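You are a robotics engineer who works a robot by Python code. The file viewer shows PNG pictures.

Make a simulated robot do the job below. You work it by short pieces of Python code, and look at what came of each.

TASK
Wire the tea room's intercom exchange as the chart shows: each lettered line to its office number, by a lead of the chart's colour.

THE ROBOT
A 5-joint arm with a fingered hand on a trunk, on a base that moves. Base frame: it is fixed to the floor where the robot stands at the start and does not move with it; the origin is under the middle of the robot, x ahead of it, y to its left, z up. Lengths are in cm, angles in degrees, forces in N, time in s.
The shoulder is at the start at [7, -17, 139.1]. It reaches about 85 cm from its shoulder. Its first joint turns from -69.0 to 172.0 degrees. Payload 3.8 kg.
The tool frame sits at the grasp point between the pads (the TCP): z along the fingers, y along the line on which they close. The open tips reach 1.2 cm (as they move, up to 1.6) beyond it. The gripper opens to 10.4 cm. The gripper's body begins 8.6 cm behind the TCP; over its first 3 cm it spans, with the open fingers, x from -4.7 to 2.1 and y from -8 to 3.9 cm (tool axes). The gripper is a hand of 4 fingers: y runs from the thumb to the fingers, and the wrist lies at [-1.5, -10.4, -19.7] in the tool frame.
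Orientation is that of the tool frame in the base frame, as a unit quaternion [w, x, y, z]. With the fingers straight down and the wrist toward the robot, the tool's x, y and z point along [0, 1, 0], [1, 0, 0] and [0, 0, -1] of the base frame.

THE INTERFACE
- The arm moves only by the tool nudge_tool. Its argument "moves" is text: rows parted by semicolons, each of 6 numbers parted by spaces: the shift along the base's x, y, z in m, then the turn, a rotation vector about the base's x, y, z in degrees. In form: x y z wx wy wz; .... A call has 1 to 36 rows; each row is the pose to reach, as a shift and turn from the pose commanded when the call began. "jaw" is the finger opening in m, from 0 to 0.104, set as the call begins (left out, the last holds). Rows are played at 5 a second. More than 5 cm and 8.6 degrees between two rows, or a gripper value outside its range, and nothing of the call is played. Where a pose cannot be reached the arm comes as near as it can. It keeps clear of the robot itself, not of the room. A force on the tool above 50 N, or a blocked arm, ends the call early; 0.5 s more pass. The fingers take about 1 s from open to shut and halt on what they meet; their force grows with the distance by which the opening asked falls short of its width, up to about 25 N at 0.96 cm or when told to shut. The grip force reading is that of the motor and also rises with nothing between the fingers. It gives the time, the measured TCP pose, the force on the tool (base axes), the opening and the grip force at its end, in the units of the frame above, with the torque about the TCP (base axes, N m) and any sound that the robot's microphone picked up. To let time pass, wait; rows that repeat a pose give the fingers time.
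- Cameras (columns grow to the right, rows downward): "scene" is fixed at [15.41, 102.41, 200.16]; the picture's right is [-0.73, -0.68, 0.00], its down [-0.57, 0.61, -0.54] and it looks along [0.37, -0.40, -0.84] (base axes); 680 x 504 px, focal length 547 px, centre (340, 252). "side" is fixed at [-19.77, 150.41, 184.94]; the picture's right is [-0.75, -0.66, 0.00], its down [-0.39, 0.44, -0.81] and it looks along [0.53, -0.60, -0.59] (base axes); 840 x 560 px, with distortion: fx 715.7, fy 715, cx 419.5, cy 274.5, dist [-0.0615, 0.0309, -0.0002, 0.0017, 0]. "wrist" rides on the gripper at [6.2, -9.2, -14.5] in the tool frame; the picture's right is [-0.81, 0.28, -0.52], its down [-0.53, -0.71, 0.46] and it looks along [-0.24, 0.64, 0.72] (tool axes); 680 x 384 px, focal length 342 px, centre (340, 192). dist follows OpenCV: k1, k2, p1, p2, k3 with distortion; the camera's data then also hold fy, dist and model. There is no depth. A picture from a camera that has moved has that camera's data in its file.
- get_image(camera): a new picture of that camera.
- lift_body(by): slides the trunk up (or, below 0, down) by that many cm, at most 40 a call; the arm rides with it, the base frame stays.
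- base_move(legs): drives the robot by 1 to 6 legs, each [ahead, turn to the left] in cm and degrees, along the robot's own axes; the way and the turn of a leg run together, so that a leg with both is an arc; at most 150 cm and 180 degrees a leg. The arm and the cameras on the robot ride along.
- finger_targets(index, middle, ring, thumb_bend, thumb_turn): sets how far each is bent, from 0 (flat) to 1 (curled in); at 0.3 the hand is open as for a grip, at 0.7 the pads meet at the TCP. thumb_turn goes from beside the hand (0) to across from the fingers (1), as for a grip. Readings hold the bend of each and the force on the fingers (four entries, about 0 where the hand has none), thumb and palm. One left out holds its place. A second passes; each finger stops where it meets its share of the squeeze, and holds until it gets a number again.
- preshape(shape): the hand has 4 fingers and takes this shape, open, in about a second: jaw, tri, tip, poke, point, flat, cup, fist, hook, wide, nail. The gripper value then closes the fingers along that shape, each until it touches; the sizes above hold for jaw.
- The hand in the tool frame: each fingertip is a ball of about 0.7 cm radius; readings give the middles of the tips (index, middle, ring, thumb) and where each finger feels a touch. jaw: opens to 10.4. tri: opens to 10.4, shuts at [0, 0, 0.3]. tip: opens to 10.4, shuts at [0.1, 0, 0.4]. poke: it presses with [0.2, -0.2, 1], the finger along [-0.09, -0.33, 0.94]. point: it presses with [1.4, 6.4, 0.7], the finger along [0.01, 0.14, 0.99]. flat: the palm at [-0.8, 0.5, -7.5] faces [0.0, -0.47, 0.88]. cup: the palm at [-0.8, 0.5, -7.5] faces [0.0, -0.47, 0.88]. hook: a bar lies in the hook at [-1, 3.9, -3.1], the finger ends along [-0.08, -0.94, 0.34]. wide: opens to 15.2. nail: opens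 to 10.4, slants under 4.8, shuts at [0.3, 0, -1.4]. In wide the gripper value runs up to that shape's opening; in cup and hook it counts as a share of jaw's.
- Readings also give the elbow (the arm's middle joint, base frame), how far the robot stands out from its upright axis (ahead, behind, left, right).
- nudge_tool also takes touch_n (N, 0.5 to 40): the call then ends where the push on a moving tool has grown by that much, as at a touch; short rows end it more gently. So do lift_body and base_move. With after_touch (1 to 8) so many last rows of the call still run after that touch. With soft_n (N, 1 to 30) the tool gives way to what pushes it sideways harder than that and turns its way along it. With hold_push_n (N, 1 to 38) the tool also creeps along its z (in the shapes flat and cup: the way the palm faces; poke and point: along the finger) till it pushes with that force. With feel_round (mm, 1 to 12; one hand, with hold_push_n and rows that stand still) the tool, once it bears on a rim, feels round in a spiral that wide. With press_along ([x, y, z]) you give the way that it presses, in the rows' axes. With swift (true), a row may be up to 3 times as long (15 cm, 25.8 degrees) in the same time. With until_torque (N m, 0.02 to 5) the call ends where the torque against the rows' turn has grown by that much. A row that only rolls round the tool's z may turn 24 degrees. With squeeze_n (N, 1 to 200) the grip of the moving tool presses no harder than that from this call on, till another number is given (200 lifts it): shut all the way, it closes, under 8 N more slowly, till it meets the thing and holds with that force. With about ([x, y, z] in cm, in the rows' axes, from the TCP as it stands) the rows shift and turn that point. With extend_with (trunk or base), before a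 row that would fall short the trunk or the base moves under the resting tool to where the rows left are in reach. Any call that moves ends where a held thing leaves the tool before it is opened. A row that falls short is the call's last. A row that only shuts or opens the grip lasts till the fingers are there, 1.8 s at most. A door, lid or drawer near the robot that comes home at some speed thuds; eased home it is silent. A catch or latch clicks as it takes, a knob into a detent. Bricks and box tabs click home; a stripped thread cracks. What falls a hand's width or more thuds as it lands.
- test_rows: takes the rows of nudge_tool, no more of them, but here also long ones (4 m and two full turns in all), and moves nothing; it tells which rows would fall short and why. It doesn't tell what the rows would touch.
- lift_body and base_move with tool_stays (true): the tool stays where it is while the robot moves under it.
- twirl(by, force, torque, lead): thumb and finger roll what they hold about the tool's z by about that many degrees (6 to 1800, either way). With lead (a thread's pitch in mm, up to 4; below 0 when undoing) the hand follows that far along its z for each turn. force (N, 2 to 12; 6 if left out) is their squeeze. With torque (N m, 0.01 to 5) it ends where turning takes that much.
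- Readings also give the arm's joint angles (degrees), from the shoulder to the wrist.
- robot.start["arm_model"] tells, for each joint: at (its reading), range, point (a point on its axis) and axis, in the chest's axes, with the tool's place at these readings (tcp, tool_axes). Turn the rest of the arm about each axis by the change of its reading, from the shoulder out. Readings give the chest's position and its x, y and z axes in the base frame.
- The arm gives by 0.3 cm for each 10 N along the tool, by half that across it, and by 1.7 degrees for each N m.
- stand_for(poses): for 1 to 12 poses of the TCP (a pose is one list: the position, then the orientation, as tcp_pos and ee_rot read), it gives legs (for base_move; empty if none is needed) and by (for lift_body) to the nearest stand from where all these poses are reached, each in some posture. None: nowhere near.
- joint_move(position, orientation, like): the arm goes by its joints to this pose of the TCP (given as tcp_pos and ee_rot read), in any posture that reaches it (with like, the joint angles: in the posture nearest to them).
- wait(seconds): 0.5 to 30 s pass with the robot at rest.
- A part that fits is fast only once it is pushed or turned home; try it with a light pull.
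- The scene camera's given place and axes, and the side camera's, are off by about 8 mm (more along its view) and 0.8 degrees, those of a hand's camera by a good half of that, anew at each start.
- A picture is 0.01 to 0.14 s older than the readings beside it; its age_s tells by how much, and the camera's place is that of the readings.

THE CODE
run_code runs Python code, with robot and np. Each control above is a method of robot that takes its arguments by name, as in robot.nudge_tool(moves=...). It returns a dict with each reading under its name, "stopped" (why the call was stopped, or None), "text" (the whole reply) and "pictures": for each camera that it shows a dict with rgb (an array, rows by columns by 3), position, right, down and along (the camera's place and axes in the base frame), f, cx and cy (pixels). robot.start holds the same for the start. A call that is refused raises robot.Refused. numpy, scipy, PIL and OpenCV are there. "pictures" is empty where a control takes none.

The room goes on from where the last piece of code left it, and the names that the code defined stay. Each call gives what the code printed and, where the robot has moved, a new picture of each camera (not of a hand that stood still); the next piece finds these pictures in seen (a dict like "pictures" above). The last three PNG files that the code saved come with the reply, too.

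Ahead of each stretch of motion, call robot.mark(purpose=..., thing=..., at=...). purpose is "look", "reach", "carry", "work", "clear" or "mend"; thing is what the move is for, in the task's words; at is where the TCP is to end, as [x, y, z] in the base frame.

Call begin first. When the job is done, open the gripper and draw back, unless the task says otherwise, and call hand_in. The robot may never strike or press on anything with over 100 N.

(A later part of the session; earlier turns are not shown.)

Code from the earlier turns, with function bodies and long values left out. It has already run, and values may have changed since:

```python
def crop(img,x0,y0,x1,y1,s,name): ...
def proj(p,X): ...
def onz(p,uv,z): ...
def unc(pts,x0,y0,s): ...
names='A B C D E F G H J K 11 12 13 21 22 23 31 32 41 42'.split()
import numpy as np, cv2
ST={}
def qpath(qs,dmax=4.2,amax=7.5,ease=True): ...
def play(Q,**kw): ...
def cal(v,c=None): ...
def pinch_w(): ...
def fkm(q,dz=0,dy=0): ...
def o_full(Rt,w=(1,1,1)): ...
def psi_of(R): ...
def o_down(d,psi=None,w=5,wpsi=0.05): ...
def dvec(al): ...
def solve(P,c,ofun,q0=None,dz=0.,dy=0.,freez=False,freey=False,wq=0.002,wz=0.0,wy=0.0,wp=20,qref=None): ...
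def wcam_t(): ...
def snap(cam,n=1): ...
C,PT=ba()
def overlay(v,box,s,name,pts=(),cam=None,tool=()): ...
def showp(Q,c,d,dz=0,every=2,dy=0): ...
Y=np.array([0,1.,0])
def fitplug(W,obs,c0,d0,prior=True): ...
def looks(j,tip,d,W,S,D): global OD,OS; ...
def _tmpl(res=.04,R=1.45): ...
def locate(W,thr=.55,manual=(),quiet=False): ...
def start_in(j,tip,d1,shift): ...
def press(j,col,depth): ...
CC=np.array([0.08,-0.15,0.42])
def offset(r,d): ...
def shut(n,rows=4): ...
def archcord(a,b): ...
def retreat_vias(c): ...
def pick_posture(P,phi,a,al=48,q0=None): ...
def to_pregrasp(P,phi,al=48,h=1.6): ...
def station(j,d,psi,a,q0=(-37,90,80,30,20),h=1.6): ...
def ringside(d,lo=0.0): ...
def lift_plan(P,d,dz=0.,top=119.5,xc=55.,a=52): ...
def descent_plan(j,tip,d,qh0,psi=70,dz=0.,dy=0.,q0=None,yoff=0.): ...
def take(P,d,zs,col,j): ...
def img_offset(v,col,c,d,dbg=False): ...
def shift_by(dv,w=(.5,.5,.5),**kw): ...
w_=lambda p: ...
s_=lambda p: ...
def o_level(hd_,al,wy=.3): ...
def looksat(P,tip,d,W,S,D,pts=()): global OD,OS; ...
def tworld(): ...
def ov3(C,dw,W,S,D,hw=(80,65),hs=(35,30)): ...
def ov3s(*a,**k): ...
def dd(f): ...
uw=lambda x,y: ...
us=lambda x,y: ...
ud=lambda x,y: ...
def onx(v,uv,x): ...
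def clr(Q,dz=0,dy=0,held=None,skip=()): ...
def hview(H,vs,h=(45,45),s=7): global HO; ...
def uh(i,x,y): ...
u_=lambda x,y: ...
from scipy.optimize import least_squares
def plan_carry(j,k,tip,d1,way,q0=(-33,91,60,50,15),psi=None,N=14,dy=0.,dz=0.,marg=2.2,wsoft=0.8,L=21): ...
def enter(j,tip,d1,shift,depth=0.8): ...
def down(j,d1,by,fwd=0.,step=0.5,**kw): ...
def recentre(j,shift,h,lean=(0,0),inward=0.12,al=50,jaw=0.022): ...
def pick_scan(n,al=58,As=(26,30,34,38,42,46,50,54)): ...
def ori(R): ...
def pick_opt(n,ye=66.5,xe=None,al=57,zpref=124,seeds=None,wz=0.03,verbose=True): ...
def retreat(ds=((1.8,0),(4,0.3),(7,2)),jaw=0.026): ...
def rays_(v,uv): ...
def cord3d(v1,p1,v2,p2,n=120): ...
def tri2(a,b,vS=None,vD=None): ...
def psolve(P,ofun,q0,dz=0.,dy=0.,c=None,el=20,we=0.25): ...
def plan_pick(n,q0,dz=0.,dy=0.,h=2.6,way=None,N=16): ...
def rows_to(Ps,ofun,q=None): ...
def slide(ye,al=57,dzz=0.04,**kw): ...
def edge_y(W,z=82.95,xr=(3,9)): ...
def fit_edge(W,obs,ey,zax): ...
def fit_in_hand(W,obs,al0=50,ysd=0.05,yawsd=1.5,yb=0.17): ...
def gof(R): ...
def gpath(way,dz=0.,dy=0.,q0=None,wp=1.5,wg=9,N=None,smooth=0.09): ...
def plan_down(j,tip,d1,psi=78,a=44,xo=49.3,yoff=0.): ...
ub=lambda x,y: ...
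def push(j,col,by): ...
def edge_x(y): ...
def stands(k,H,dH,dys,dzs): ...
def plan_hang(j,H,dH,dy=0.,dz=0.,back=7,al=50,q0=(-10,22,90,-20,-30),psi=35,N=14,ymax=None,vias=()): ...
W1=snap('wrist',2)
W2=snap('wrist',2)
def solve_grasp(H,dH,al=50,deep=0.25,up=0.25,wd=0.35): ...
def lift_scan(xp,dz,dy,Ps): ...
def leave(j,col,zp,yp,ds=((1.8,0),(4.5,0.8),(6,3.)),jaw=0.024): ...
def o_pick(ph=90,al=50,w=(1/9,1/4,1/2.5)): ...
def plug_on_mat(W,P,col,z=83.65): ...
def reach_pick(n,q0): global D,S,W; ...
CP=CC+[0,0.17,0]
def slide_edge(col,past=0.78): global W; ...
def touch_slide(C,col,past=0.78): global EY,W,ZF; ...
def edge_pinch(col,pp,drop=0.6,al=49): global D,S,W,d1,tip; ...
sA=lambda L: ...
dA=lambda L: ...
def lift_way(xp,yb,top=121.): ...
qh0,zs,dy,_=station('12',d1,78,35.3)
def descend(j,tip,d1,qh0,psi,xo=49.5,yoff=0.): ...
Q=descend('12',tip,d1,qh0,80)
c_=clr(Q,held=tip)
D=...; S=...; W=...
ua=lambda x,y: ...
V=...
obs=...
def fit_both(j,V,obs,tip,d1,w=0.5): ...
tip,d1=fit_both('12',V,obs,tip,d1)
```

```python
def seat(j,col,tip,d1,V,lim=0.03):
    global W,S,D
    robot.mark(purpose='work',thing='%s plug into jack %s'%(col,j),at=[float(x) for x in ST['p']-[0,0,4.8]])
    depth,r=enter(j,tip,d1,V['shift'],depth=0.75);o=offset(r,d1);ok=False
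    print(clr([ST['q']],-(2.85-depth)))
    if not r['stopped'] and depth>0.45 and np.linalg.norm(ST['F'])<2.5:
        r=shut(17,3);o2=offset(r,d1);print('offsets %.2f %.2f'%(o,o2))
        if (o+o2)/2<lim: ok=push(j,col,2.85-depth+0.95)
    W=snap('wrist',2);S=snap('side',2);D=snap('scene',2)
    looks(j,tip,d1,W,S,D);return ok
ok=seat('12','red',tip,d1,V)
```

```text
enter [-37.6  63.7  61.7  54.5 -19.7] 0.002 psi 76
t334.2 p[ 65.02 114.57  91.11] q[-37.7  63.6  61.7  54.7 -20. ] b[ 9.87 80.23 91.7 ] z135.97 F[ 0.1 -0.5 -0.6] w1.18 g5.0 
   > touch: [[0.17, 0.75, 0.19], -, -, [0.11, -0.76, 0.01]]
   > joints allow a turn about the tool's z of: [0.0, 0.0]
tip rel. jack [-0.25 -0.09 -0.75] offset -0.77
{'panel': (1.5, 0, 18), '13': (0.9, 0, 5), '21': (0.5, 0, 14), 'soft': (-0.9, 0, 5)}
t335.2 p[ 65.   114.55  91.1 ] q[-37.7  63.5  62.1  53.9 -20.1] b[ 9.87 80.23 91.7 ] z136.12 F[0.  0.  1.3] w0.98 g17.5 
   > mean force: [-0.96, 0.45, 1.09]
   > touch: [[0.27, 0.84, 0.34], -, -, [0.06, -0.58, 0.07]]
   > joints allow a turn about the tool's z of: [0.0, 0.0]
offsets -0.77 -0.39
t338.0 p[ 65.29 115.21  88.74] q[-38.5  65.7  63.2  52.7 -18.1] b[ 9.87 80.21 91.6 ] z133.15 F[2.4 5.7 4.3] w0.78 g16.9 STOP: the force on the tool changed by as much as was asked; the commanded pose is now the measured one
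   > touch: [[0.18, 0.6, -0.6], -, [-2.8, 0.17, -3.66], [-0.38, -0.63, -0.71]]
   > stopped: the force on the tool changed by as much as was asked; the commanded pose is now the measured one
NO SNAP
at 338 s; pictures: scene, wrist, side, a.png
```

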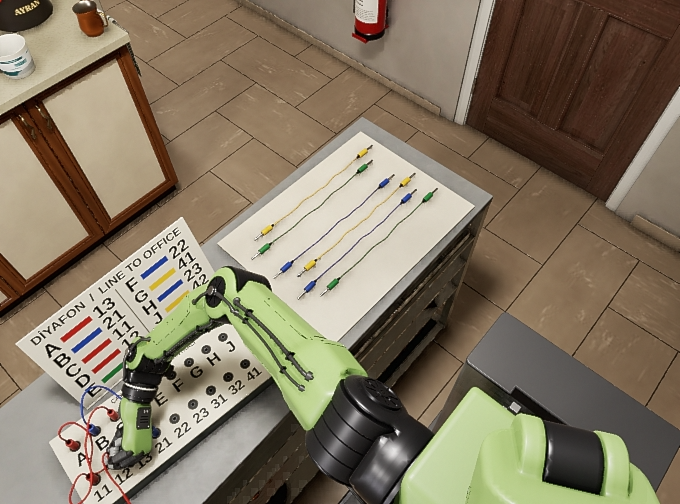

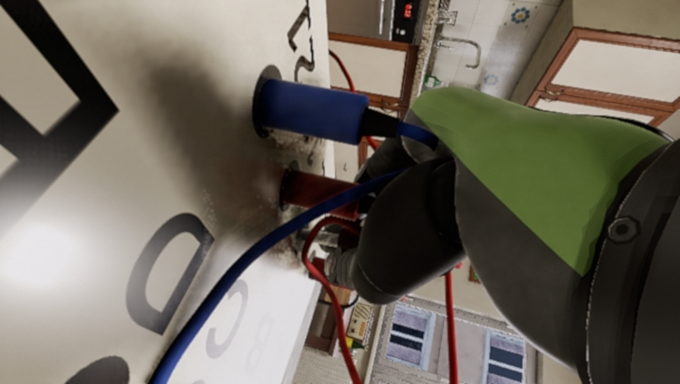

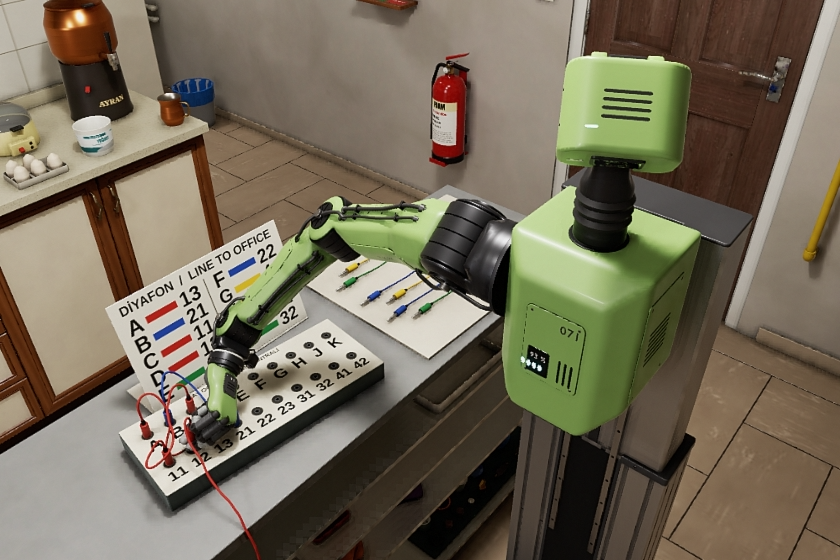

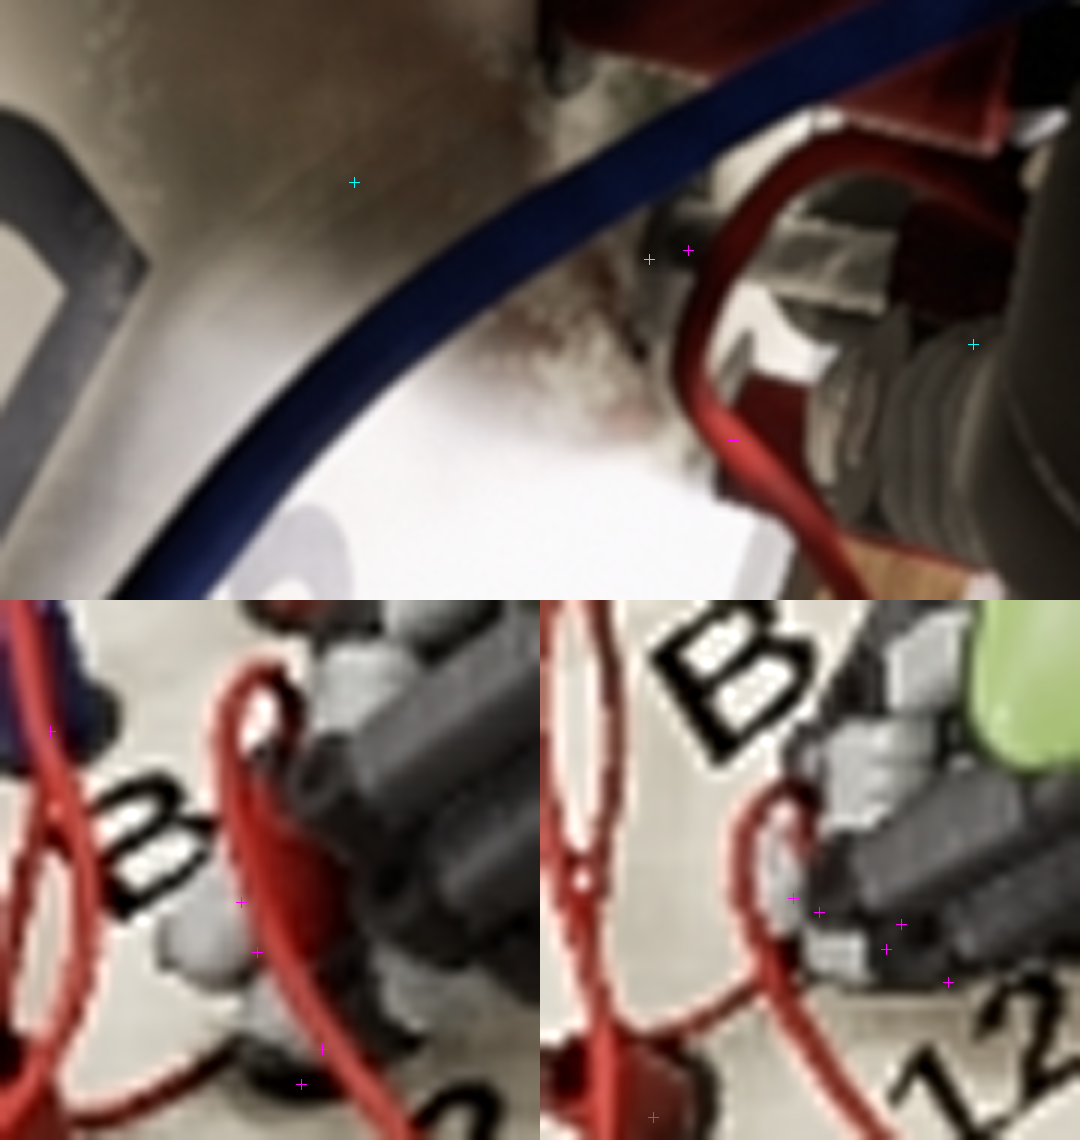

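```python
robot.mark(purpose='mend',thing='red plug into jack 12',at=[float(x) for x in ST['p']+[0,0,2]])
sh=V['shift'][:3].copy();ps=80;hz=np.array([np.cos(np.radians(ps)),np.sin(np.radians(ps)),0])
p0,R0=fkm(ST['q'])
qa,_,_,c=solve(p0+R0@CC-0.5*hz+[0,0,0.5],CC,o_full(R0,(.3,.3,.3)))
qb,_,_,c=solve(PT['12']-sh+[0,0,3.45]+0.0*hz,CP,o_down(dvec(52),ps,2,0.01),q0=qa);print(np.round(qb,1),c,psi_of(fkm(qb)[1]),clr([qb]),clr([qb],-2))
r=play([ST['q'].copy()]*2+list(qpath([ST['q'],qa,qb],dmax=1.0,amax=4)),jaw=0.024)
d1=dvec(52);tip=CP+4.4*d1
W=snap('wrist',2);S=snap('side',3);D=snap('scene',3)
looks('12',tip,d1,W,S,D)
```

```text
[-44.3  73.5  63.9  57.1 -12.8] 0.0004977441734378092 82.39586191934595 {'panel': (3.7, 0, 2), 'soft': (1.3, 0, 12)} {'panel': (1.7, 0, 2), '21': (1.4, 0, 12), 'soft': (-0.1, 0, 5)}
t341.8 p[ 65.12 114.29  90.57] q[-43.9  72.7  63.8  57.2 -13.2] b[ 9.87 80.22 91.7 ] z133.18 F[ 0.6 -0.2  1.1] w2.17 g0.1 
   > joints allow a turn about the tool's z of: [0.0, -10.0]
at 342 s; pictures: scene, wrist, side, a.png
```

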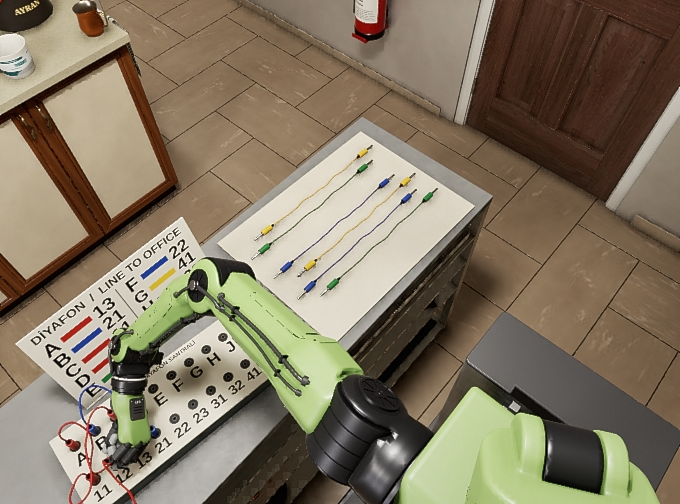

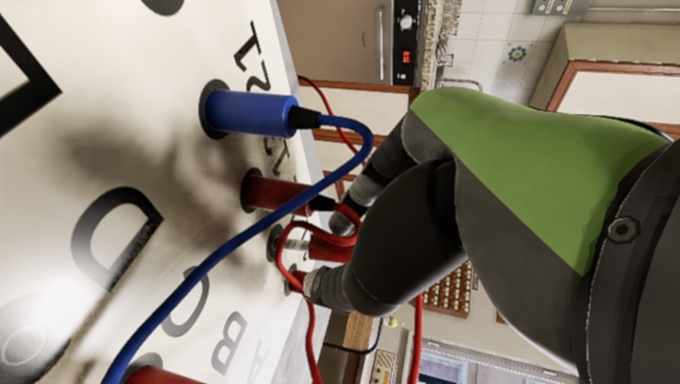

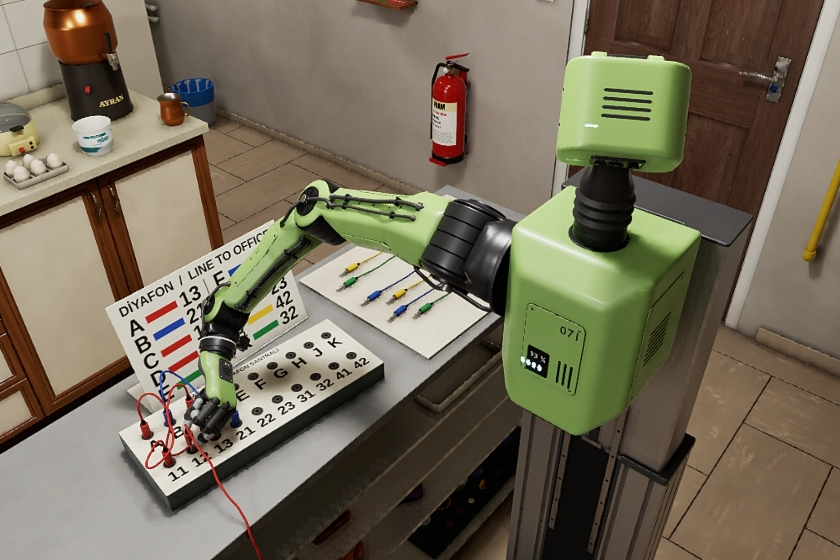

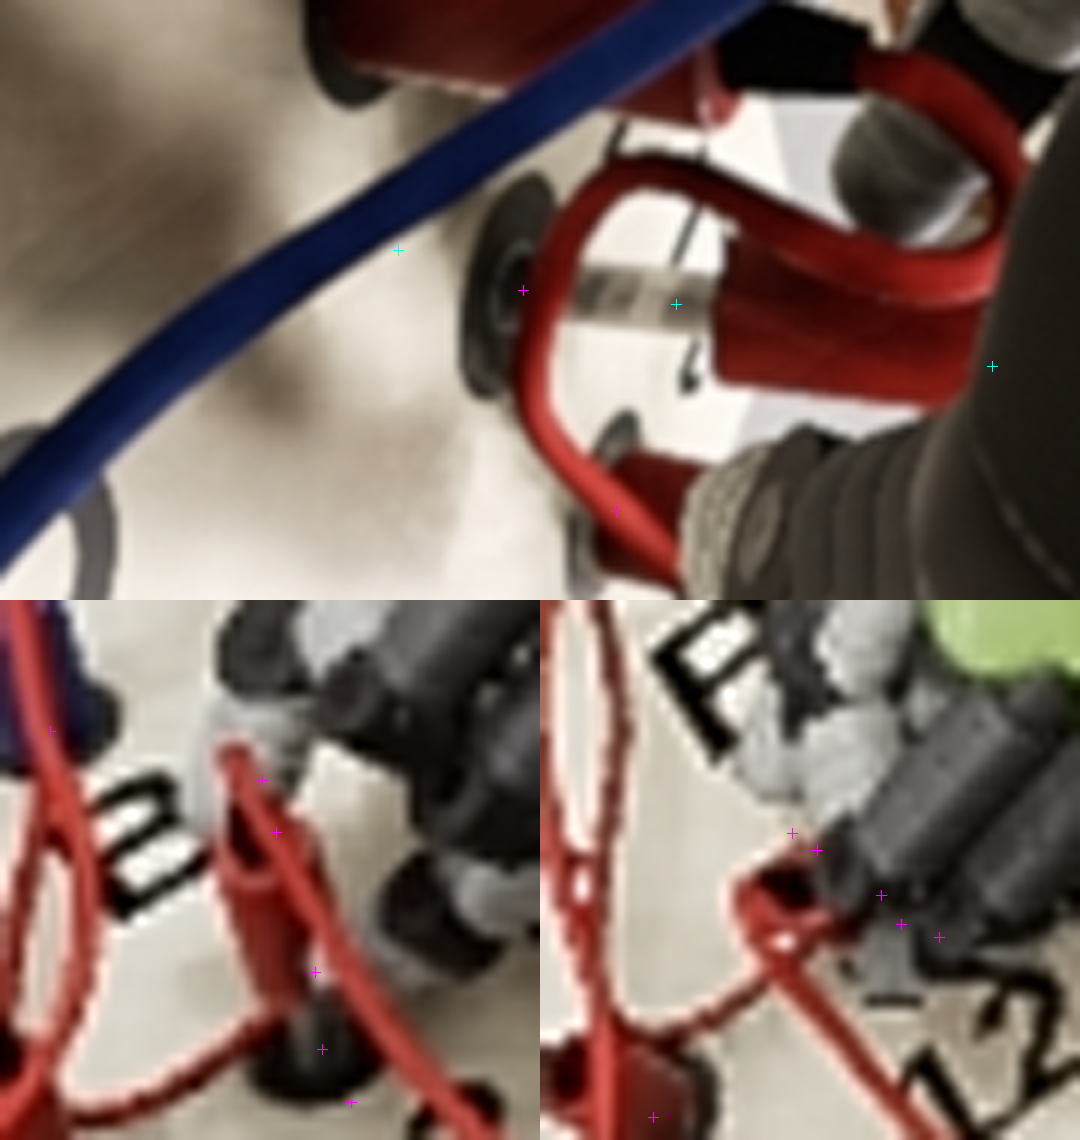

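```python
V=locate(W,thr=0.9,manual=[('12d',uw(508,287)),('11d',uw(603,512)),('13d',np.array([253.5,190.3])),('21d',np.array([217.,109.7]))])
def fit_standing(j,obs):
    def un(x):
        d=np.array([-x[1],-x[2],-1.]);d/=np.linalg.norm(d);T=PT[j]+[x[3],x[4],-x[0]];return T,d
    def res(x):
        T,d=un(x);o=[]
        for v,s,uv,sg in obs:
            if s is None:
                a,b=proj(cal(v),np.array([T,T-5*d]));e=(b-a)/np.linalg.norm(b-a);o.append(((uv-a)[0]*e[1]-(uv-a)[1]*e[0])/sg)
            else: o+=list((proj(cal(v),(T-s*d)[None])[0]-uv)/sg)
        return np.r_[o,x[3]/.06,x[4]/.06]
    s=least_squares(res,[1,0,0,0,0]);T,d=un(s.x);print('depth %.2f'%s.x[0],'lean deg',np.degrees(s.x[1:3]),np.round(s.fun,1));return T,d
T,dw=fit_standing('12',[(V,None,uw(600,290),.4),(V,2.85,uw(722,308),.6),(S,5.85,us(262,850),.7),(D,5.85,ud(790,890),.7)])
Cw=T-4.35*dw;P=V['tp']+V['tR']@CP;ps=np.radians(psi_of(ST['R']));e=P-Cw
print('centre rel. jack',Cw-PT['12'],'pinch rel. centre',e,'inward',e[0]*np.cos(ps)+e[1]*np.sin(ps),'to index side',-e[0]*np.sin(ps)+e[1]*np.cos(ps))
```

```text
shift [-0.05  0.05  0.07  0.02  0.   -0.  ] res [ 0.3  0.5  0.3 -0.3 -2.2 -0.   0.5 -0.1]
depth 0.86 lean deg [-4.94  2.88] [ 0.5  0.1 -0.1 -0.3  0.1  0.9  0.1 -0.7 -0.3]
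centre rel. jack [-0.42  0.2   3.47] pinch rel. centre [ 0.31 -0.38 -0.28] inward -0.33249739797444866 to index side -0.3573747466435913
at 342 s; pictures: none, as the robot has not moved
```

```python
dv=PT['12']+[0.0,0.27,3.6]-P;print(dv)
r=shift_by(dv)
r=shut(17,3);o=offset(r,d1);print(o)
W=snap('wrist',2);S=snap('side',3);D=snap('scene',3)
looks('12',tip,d1,W,S,D)
```

```text
[0.11 0.45 0.41]
t342.7 p[ 65.26 114.72  91.07] q[-43.6  73.3  63.7  57.4 -12.5] b[ 9.87 80.23 91.7 ] z133.18 F[-0.2  0.2 -0.4] w2.17 g0.1 
   > joints allow a turn about the tool's z of: [0.0, -10.0]
t344.2 p[ 65.18 114.79  91.12] q[-43.5  73.2  63.7  57.4 -12.5] b[ 9.87 80.23 91.7 ] z133.18 F[-1.4  2.2  1.5] w1.20 g16.3 
   > mean force: [-0.2, 0.69, 0.61]
   > touch: [[0.35, 0.88, 0.35], -, -, [0.1, -0.42, 0.19]]
   > joints allow a turn about the tool's z of: [0.0, -10.0]
0.04787771728081621
at 344 s; pictures: scene, wrist, side, a.png
```

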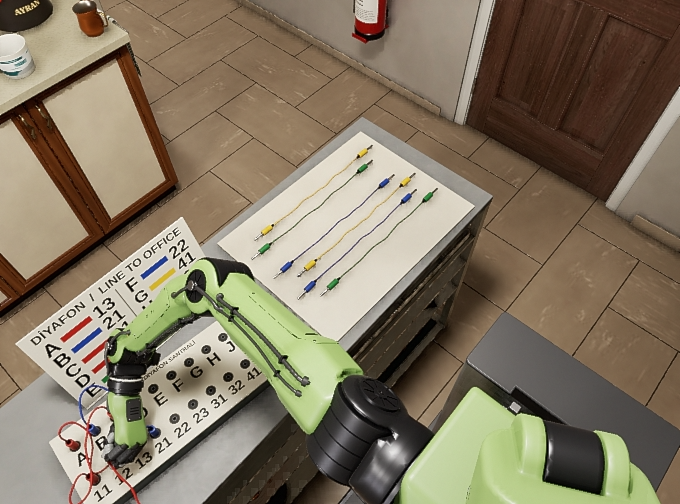

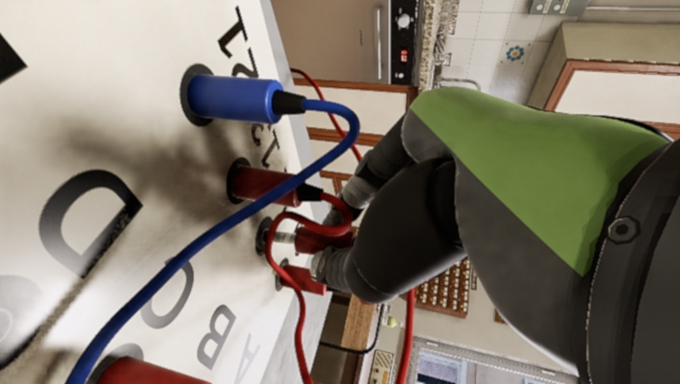

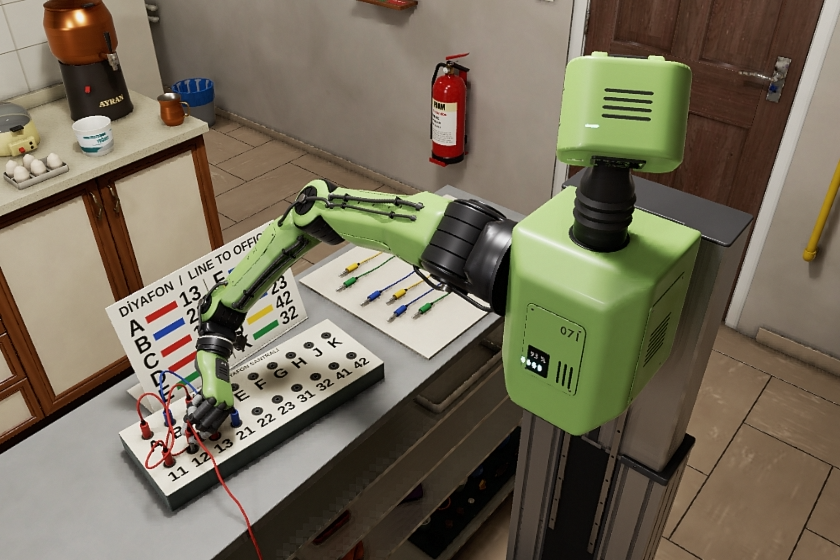

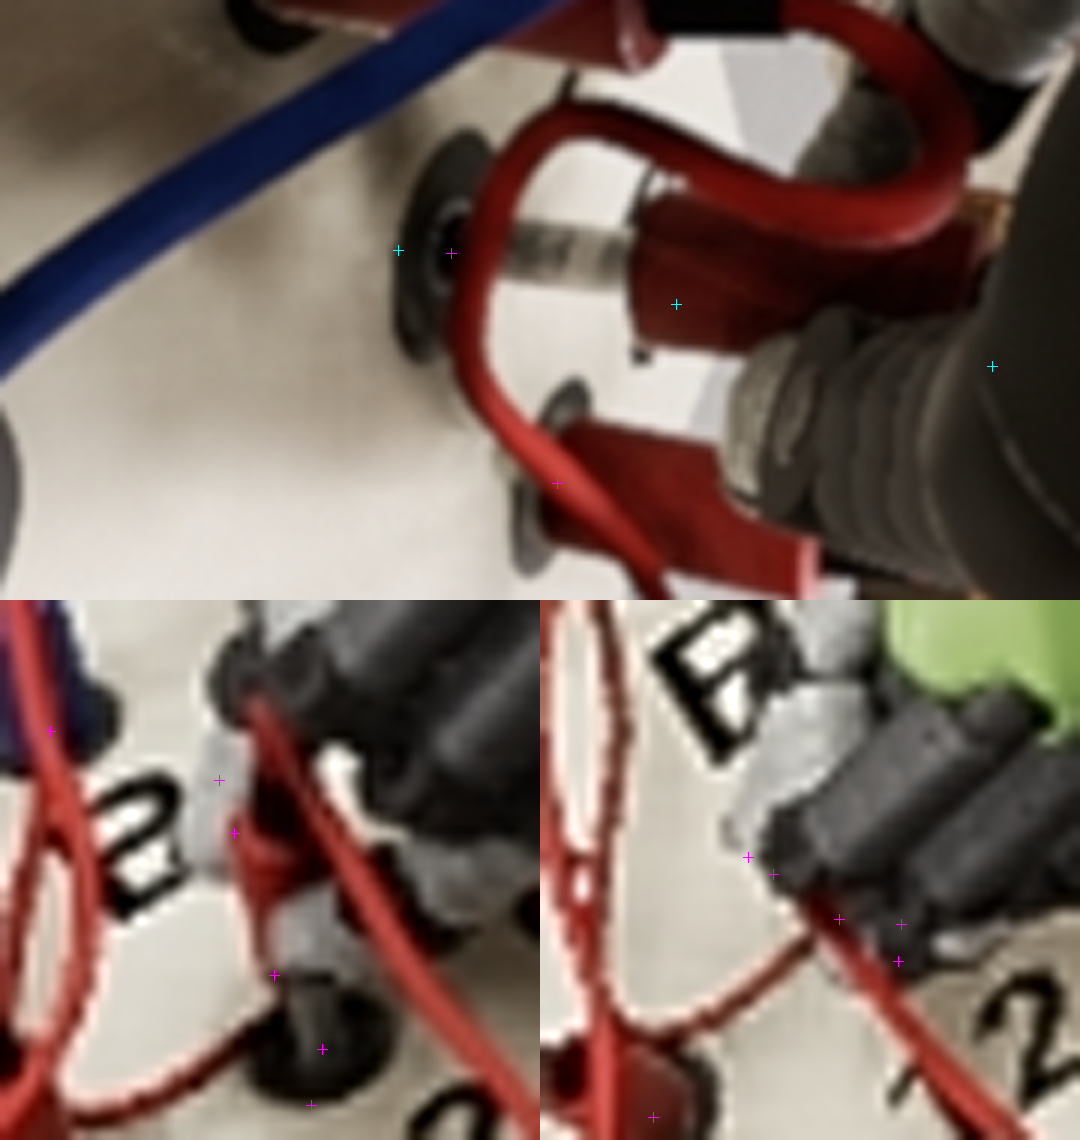

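```python
T,dw=fit_standing('12',[(W,None,uw(530,250),.4),(W,None,uw(620,257),.4),(W,2.85,uw(646,268),.6),(S,5.85,us(281,833),.7)])
V=locate(W,thr=0.9,manual=[('12d',uw(443,246)),('11d',uw(552,478)),('13d',np.array([239.5,180.3])),('21d',np.array([198.,95.3]))])
T,dw=fit_standing('12',[(V,None,uw(530,250),.4),(V,None,uw(620,257),.4),(V,2.85,uw(646,268),.6),(S,5.85,us(281,833),.7)])
Cw=T-4.35*dw;print(Cw-PT['12'],V['tR'].T@(Cw-V['tp']),ST['tips'][[0,3]])
# how the side camera sees seated plugs' tops against their model
overlay(S,(135,395,255,475),10,'a.png',pts=np.array([PT[n+'t'] for n in ('A','B','C','11','13','21')]+[PT['12']+[0,0,5.0]]))
```

```text
depth 0.96 lean deg [-4.16 -1.6 ] [ 0.   1.2  0.2 -1.5  0.3  0.2 -0.5 -0.2]

shift [ 0.04  0.04  0.03 -0.1   0.01 -0.09] res [ 0.4  0.2 -0.1 -0.2 -2.   0.4  0.6 -0.3]
depth 0.92 lean deg [-3.9  -1.47] [-0.2  1.1  0.1 -1.5 -0.3 -0.1  0.   0. ]
[-0.29 -0.11  3.41] [0.63 0.17 0.14] [[ 0.49  1.22  0.44]
 [ 0.14 -1.03  0.19]]
at 344 s; pictures: a.png
```

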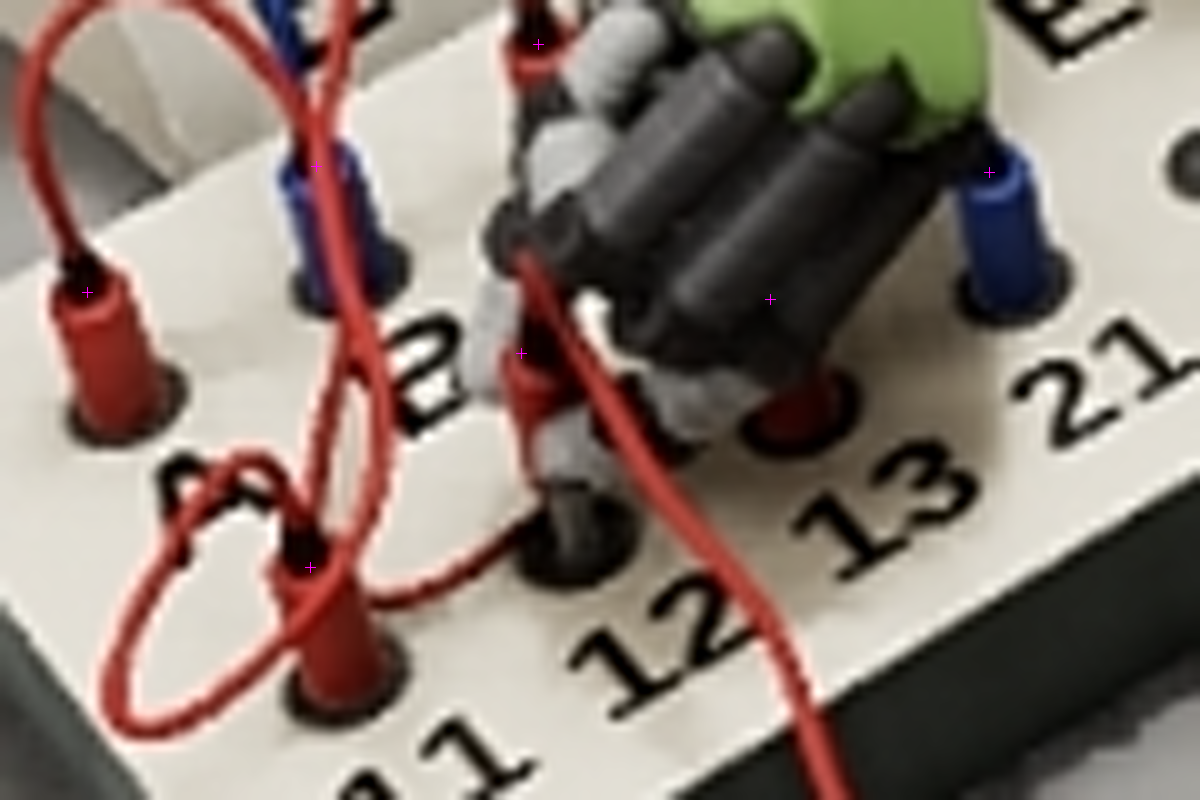

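```python
p0,R0=fkm(ST['q']);P=p0+R0@CC;g=gof(R0);psd=psi_of(R0);qs=[];q=ST['q']
for dv in ((0.3,0.05,0.0),(0.32,0.05,-0.35),(0.32,0.05,-0.7),(0.32,0.05,-1.0)):
    q,_,_,c=solve(P+dv,CC,o_down(g,psd,2,0.01),q0=q);qs.append(q)
r=play(qs,touch_n=12);print(offset(r,d1),ST['tips'][[0,3]])
W=snap('wrist',2);S=snap('side',3);D=snap('scene',3)
looks('12',tip,d1,W,S,D)
```

```text
t345.9 p[ 65.47 114.78  90.13] q[-42.4  71.5  63.9  54.7 -12.3] b[ 9.87 80.22 91.7 ] z133.12 F[-0.7  0.9  3. ] w1.08 g16.9 
   > touch: [[0.15, 0.98, 0.27], -, -, [0.21, -0.45, 0.19]]
   > joints allow a turn about the tool's z of: [0.0, -20.0]
-0.1864680979048637 [[ 0.07  1.35  0.35]
 [ 0.14 -1.03  0.19]]
at 346 s; pictures: scene, wrist, side, a.png
```

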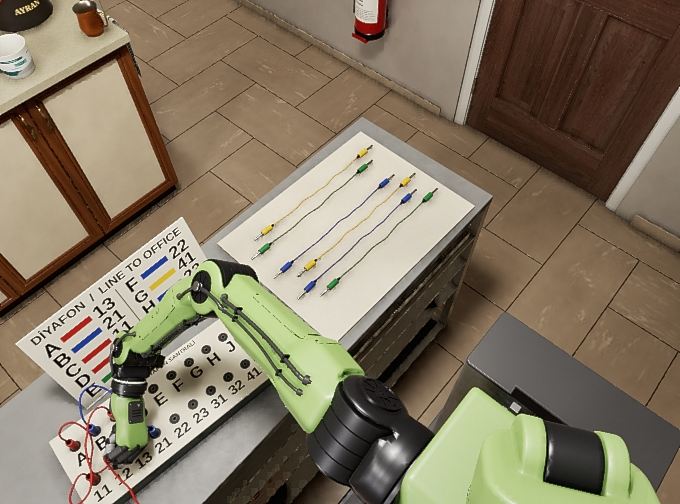

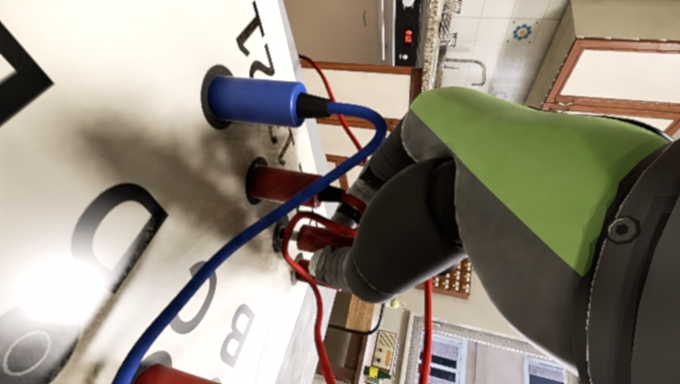

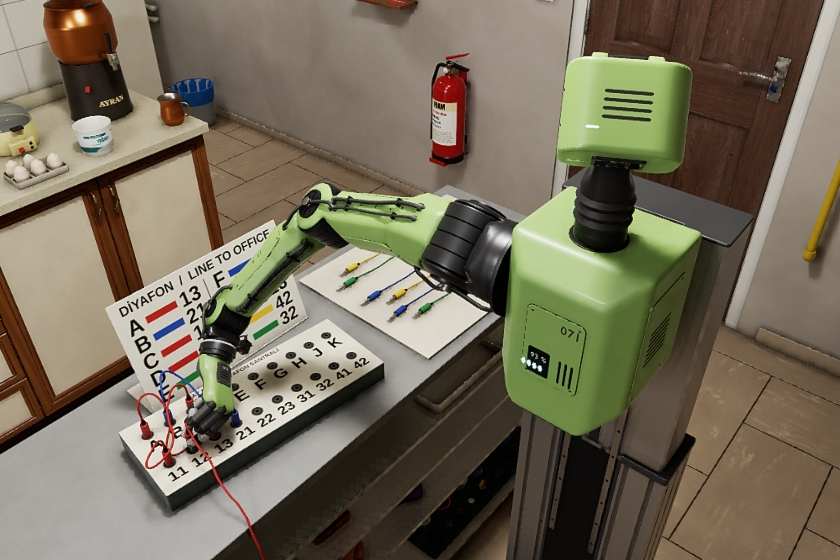

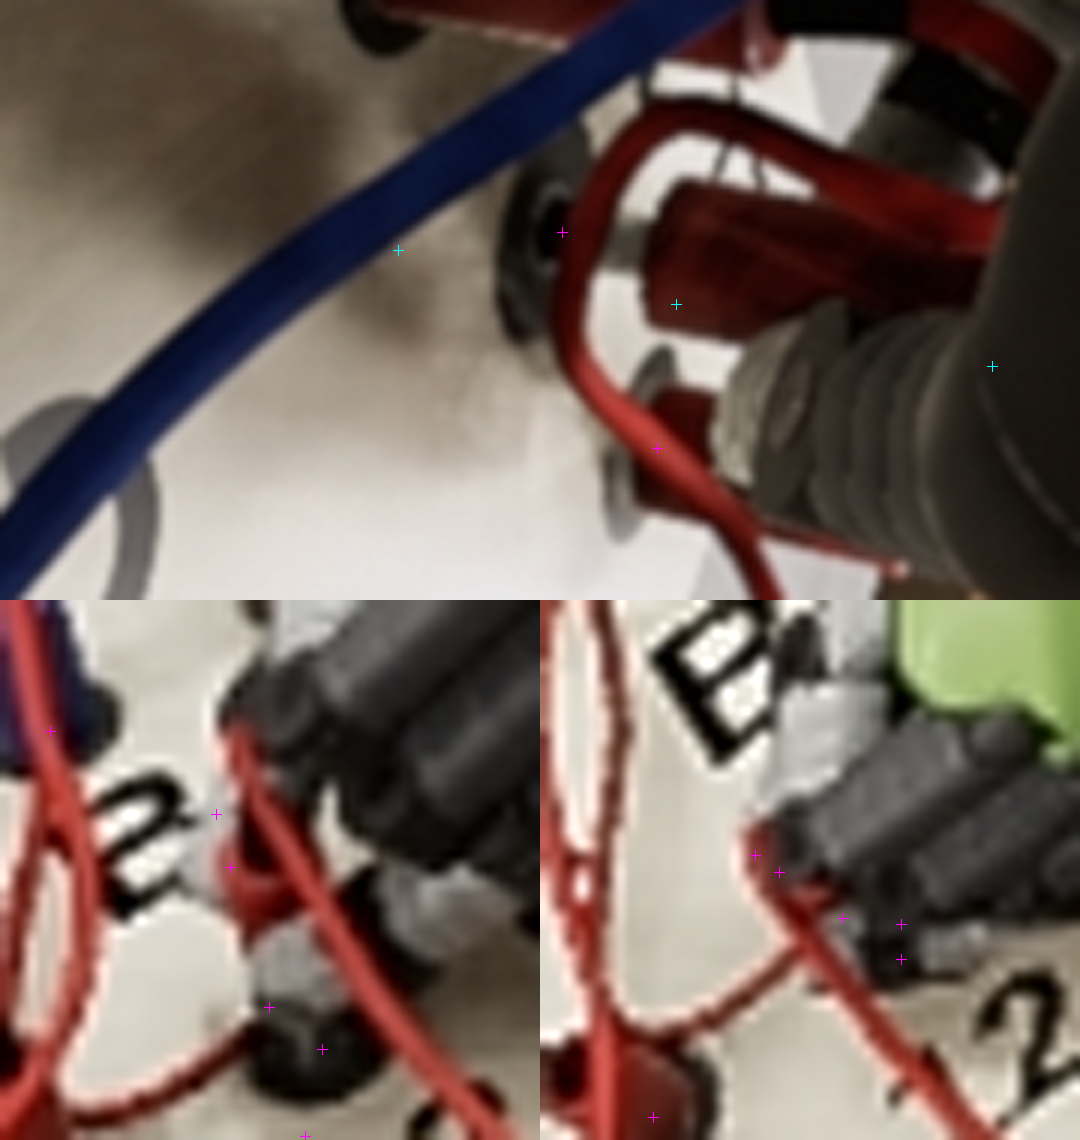

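```python
robot.mark(purpose='work',thing='red plug into jack 12',at=[float(x) for x in ST['p']-[0,0,1.2]])
ok=push('12','red',1.9)
W=snap('wrist',2);S=snap('side',3);D=snap('scene',3)
looks('12',tip,d1,W,S,D);crop(S['rgb'],160,430,300,560,6,'b.png')
```

```text
t347.9 p[ 65.15 115.13  88.86] q[-41.9  71.4  63.8  55.3 -12. ] b[ 9.87 80.23 91.7 ] z131.34 F[-6.6  4.9 22.2] w1.09 g16.9 
   > touch: [[1.26, 0.78, 0.69], -, -, [0.01, -0.75, 0.2]]
   > heard: snap
t349.4 p[ 65.44 115.04  89.5 ] q[-42.4  71.   64.4  53.9 -12.3] b[ 9.87 80.23 91.7 ] z132.60 F[-3.5  6.8 -6.7] w0.88 g16.8 
   > touch: [[1.36, 0.9, 0.53], -, -, [0.24, -0.5, 0.1]]
pull 6.7 N
at 349 s; pictures: scene, wrist, side, a.png, b.png
```

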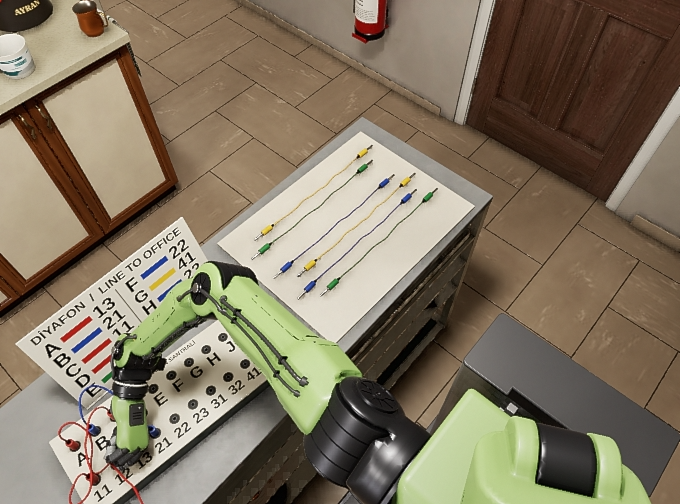

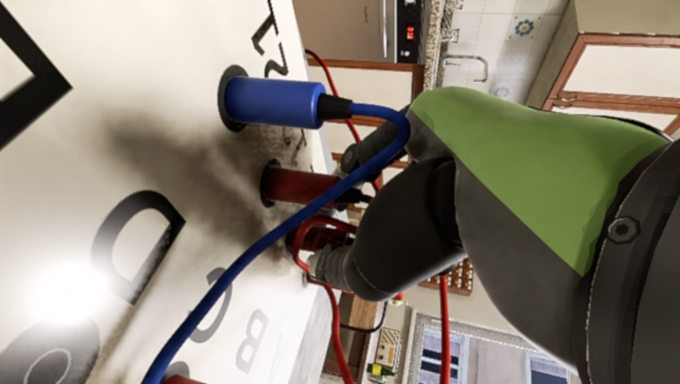

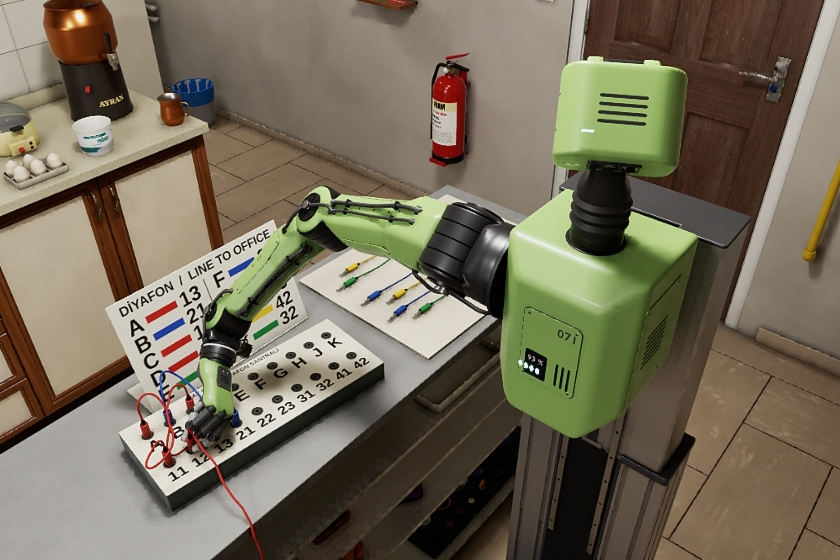

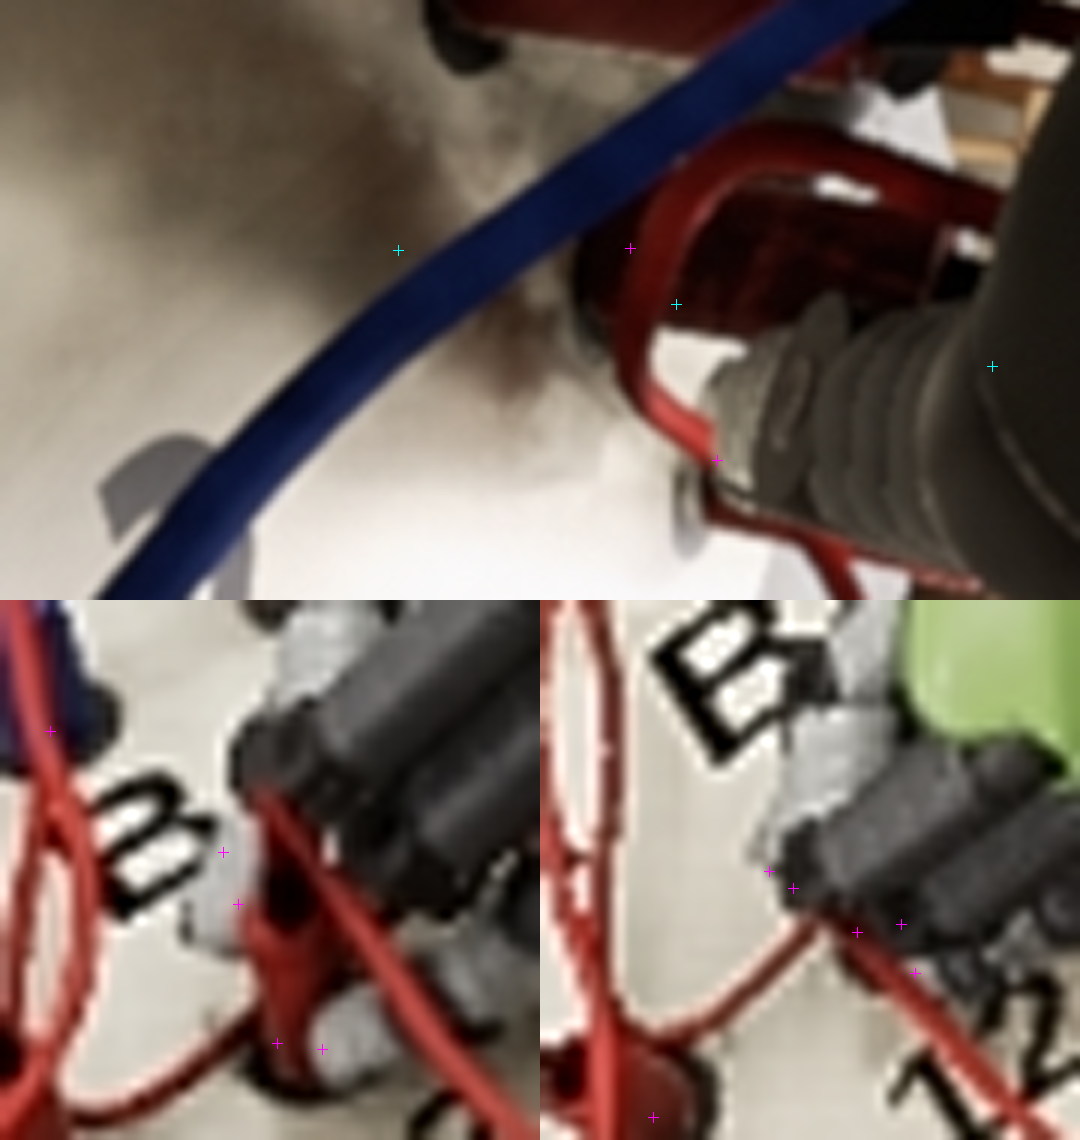

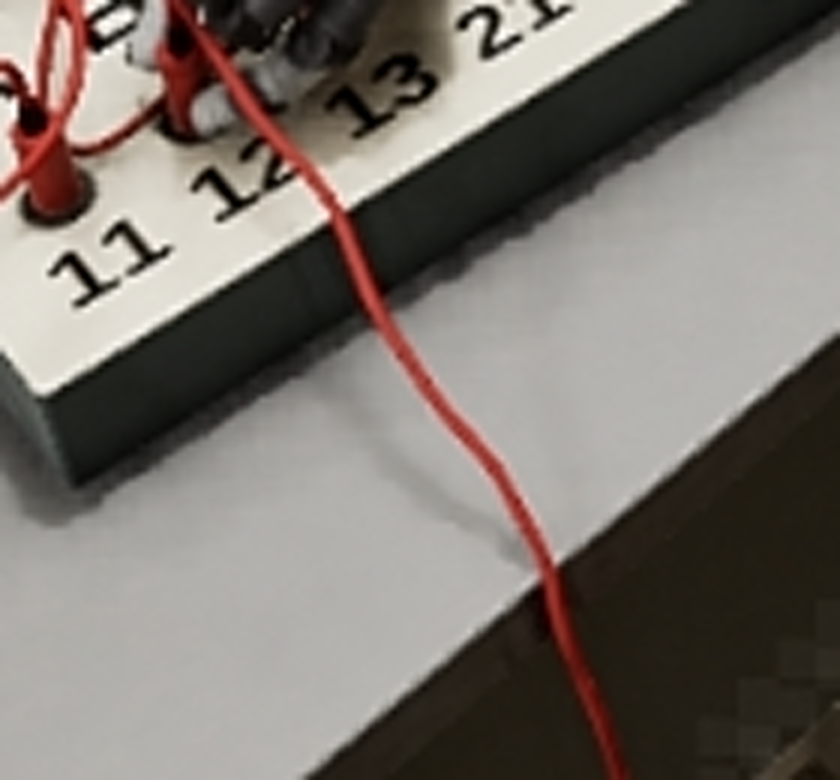

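```python
E=onz(cal(S),unc([(548,575)],160,430,6)[0],82.55)[0];print(E)
H=np.array([45.7,E[1],70.3]);dH=np.array([-.04,-.04,-1]);dH/=np.linalg.norm(dH)
stands('D',H,dH,(-10,-13,-16),(0,4))
```

```text
[ 48.06 115.99  82.55]
-10 0 H [ -9  18  72  -7 -39] psi 36 c 0.0 {'table': (1.2, 0, 4)} | D [-41  76  51  64  -5] psi 76 c 0.0 {'panel': (2.0, 0, 2), 'chart': (3.9, 0, 17), 'soft': (1.8, 0, 0)}
-10 4 H [ -4  16  58   2 -42] psi 36 c 0.0 {'table': (1.2, 0, 4)} | D [-38  70  55  52  -4] psi 66 c 0.0 {'panel': (2.0, 0, 2), 'soft': (1.4, 0, 0)}
-13 0 H [ -4  17  67  -8 -41] psi 35 c 0.0 {'table': (1.3, 0, 4)} | D [-38  76  56  55  -1] psi 71 c 0.0 {'panel': (2.0, 0, 2), 'soft': (1.6, 0, 0)}
-13 4 H [  1  15  52   2 -43] psi 35 c 0.0 {'table': (1.3, 0, 4)} | D [-36  70  60  42  -1] psi 61 c 0.0 {'panel': (2.0, 0, 2), 'soft': (1.2, 0, 0)}
-16 0 H [  1  16  62  -8 -42] psi 34 c 0.0 {'table': (1.3, 0, 4)} | D [-36  76  61  45   3] psi 65 c 0.0 {'panel': (2.0, 0, 2), 'soft': (1.3, 0, 0)}
-16 4 H [  8  14  44   3 -44] psi 34 c 0.0 {'table': (1.4, 0, 4)} | D [-33  70  66  30   3] psi 53 c 0.0 {'panel': (2.0, 0, 2), 'soft': (0.9, 0, 0)}
at 349 s; pictures: none, as the robot has not moved
```

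```python
leave('12','red',ST['cp'][2],ST['b'][1]-15,ds=((1.8,0),(4.2,1.2),(5.5,4.)),jaw=0.028)
def go_hang(j,H,dH,col):
    global W1,W2,S
    Q,qg,qp=plan_hang(j,H,dH);c=clr(Q[1:])
    assert all(v[0]>1.5 for k,v in c.items() if k!='soft'),c
    cam=np.array(wcam_t()['position']);cx=[(lambda p,R:(p+R@cam)[0])(*fkm(q)) for q in Q]
    k=[i for i,x in enumerate(cx) if x<47.2][0];print('stop at',k,'of',len(Q),np.round(fkm(Q[k])[0],1))
    robot.mark(purpose='reach',thing=col+' lead, free plug',at=[float(x) for x in H])
    play(Q[:k+1]);W1=snap('wrist',2)
    play(Q[k+1:]);W2=snap('wrist',2);S=snap('side',3)
    hview(H,[W1,W2],h=(78,50),s=6)
go_hang('12',H,dH,'red')
```

```text
{'12': (1.0, 0, 1), 'soft': (1.1, 0, 4)} [{'soft': (3.3, 0, 1)}, {'soft': (3.1, 0, 1)}, {'soft': (3.0, 0, 0)}, {'soft': (2.8, 0, 0)}, {'soft': (3.0, 0, 1)}, {'soft': (3.5, 0, 1)}]
t352.3 p[ 64.86 110.33  97.12] q[-50.7  82.   53.6  85.3 -18.7] b[ 9.87 80.23 91.7 ] z132.71 F[ 0.3  0.6 -0.1] w2.89 g0.0 
   > joints allow a turn about the tool's z of: [0.0, 0.0]
t353.8 p[65.68 94.95 97.06] q[-50.5  81.9  53.6  85.4 -18.6] b[10.58 65.28 90.6 ] z132.76 F[-0.5  0.2 -0.5] w2.89 g0.0 
grasp [  0.  16.  64.  -9. -42.] psi 34 0.0 {'table': (1.4, 0, 4)} pre [-10.  15.  86. -22. -42.] 0.31 {} {}
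14 {'table': (3.1, 7, 4), 'panel': (2.9, 4, 18)}
stop at 8 of 14 [ 44.7 108.3  87.1]
t356.2 p[ 44.39 108.08  87.09] q[-29.3  40.   97.3  14.9 -10.1] b[10.58 65.28 90.7 ] z132.76 F[ 0.1  0.3 -0.3] w2.89 g0.0 
   > joints allow a turn about the tool's z of: [0.0, 0.0]
t357.7 p[ 41.21 112.87  75.44] q[ -9.5  14.9  86.1 -22.3 -41.7] b[10.58 65.28 90.7 ] z132.71 F[ 0.5  1.3 -0.1] w2.89 g0.0 
   > joints allow a turn about the tool's z of: [0.0, 0.0]
at 358 s; pictures: scene, wrist, side, a.png
```

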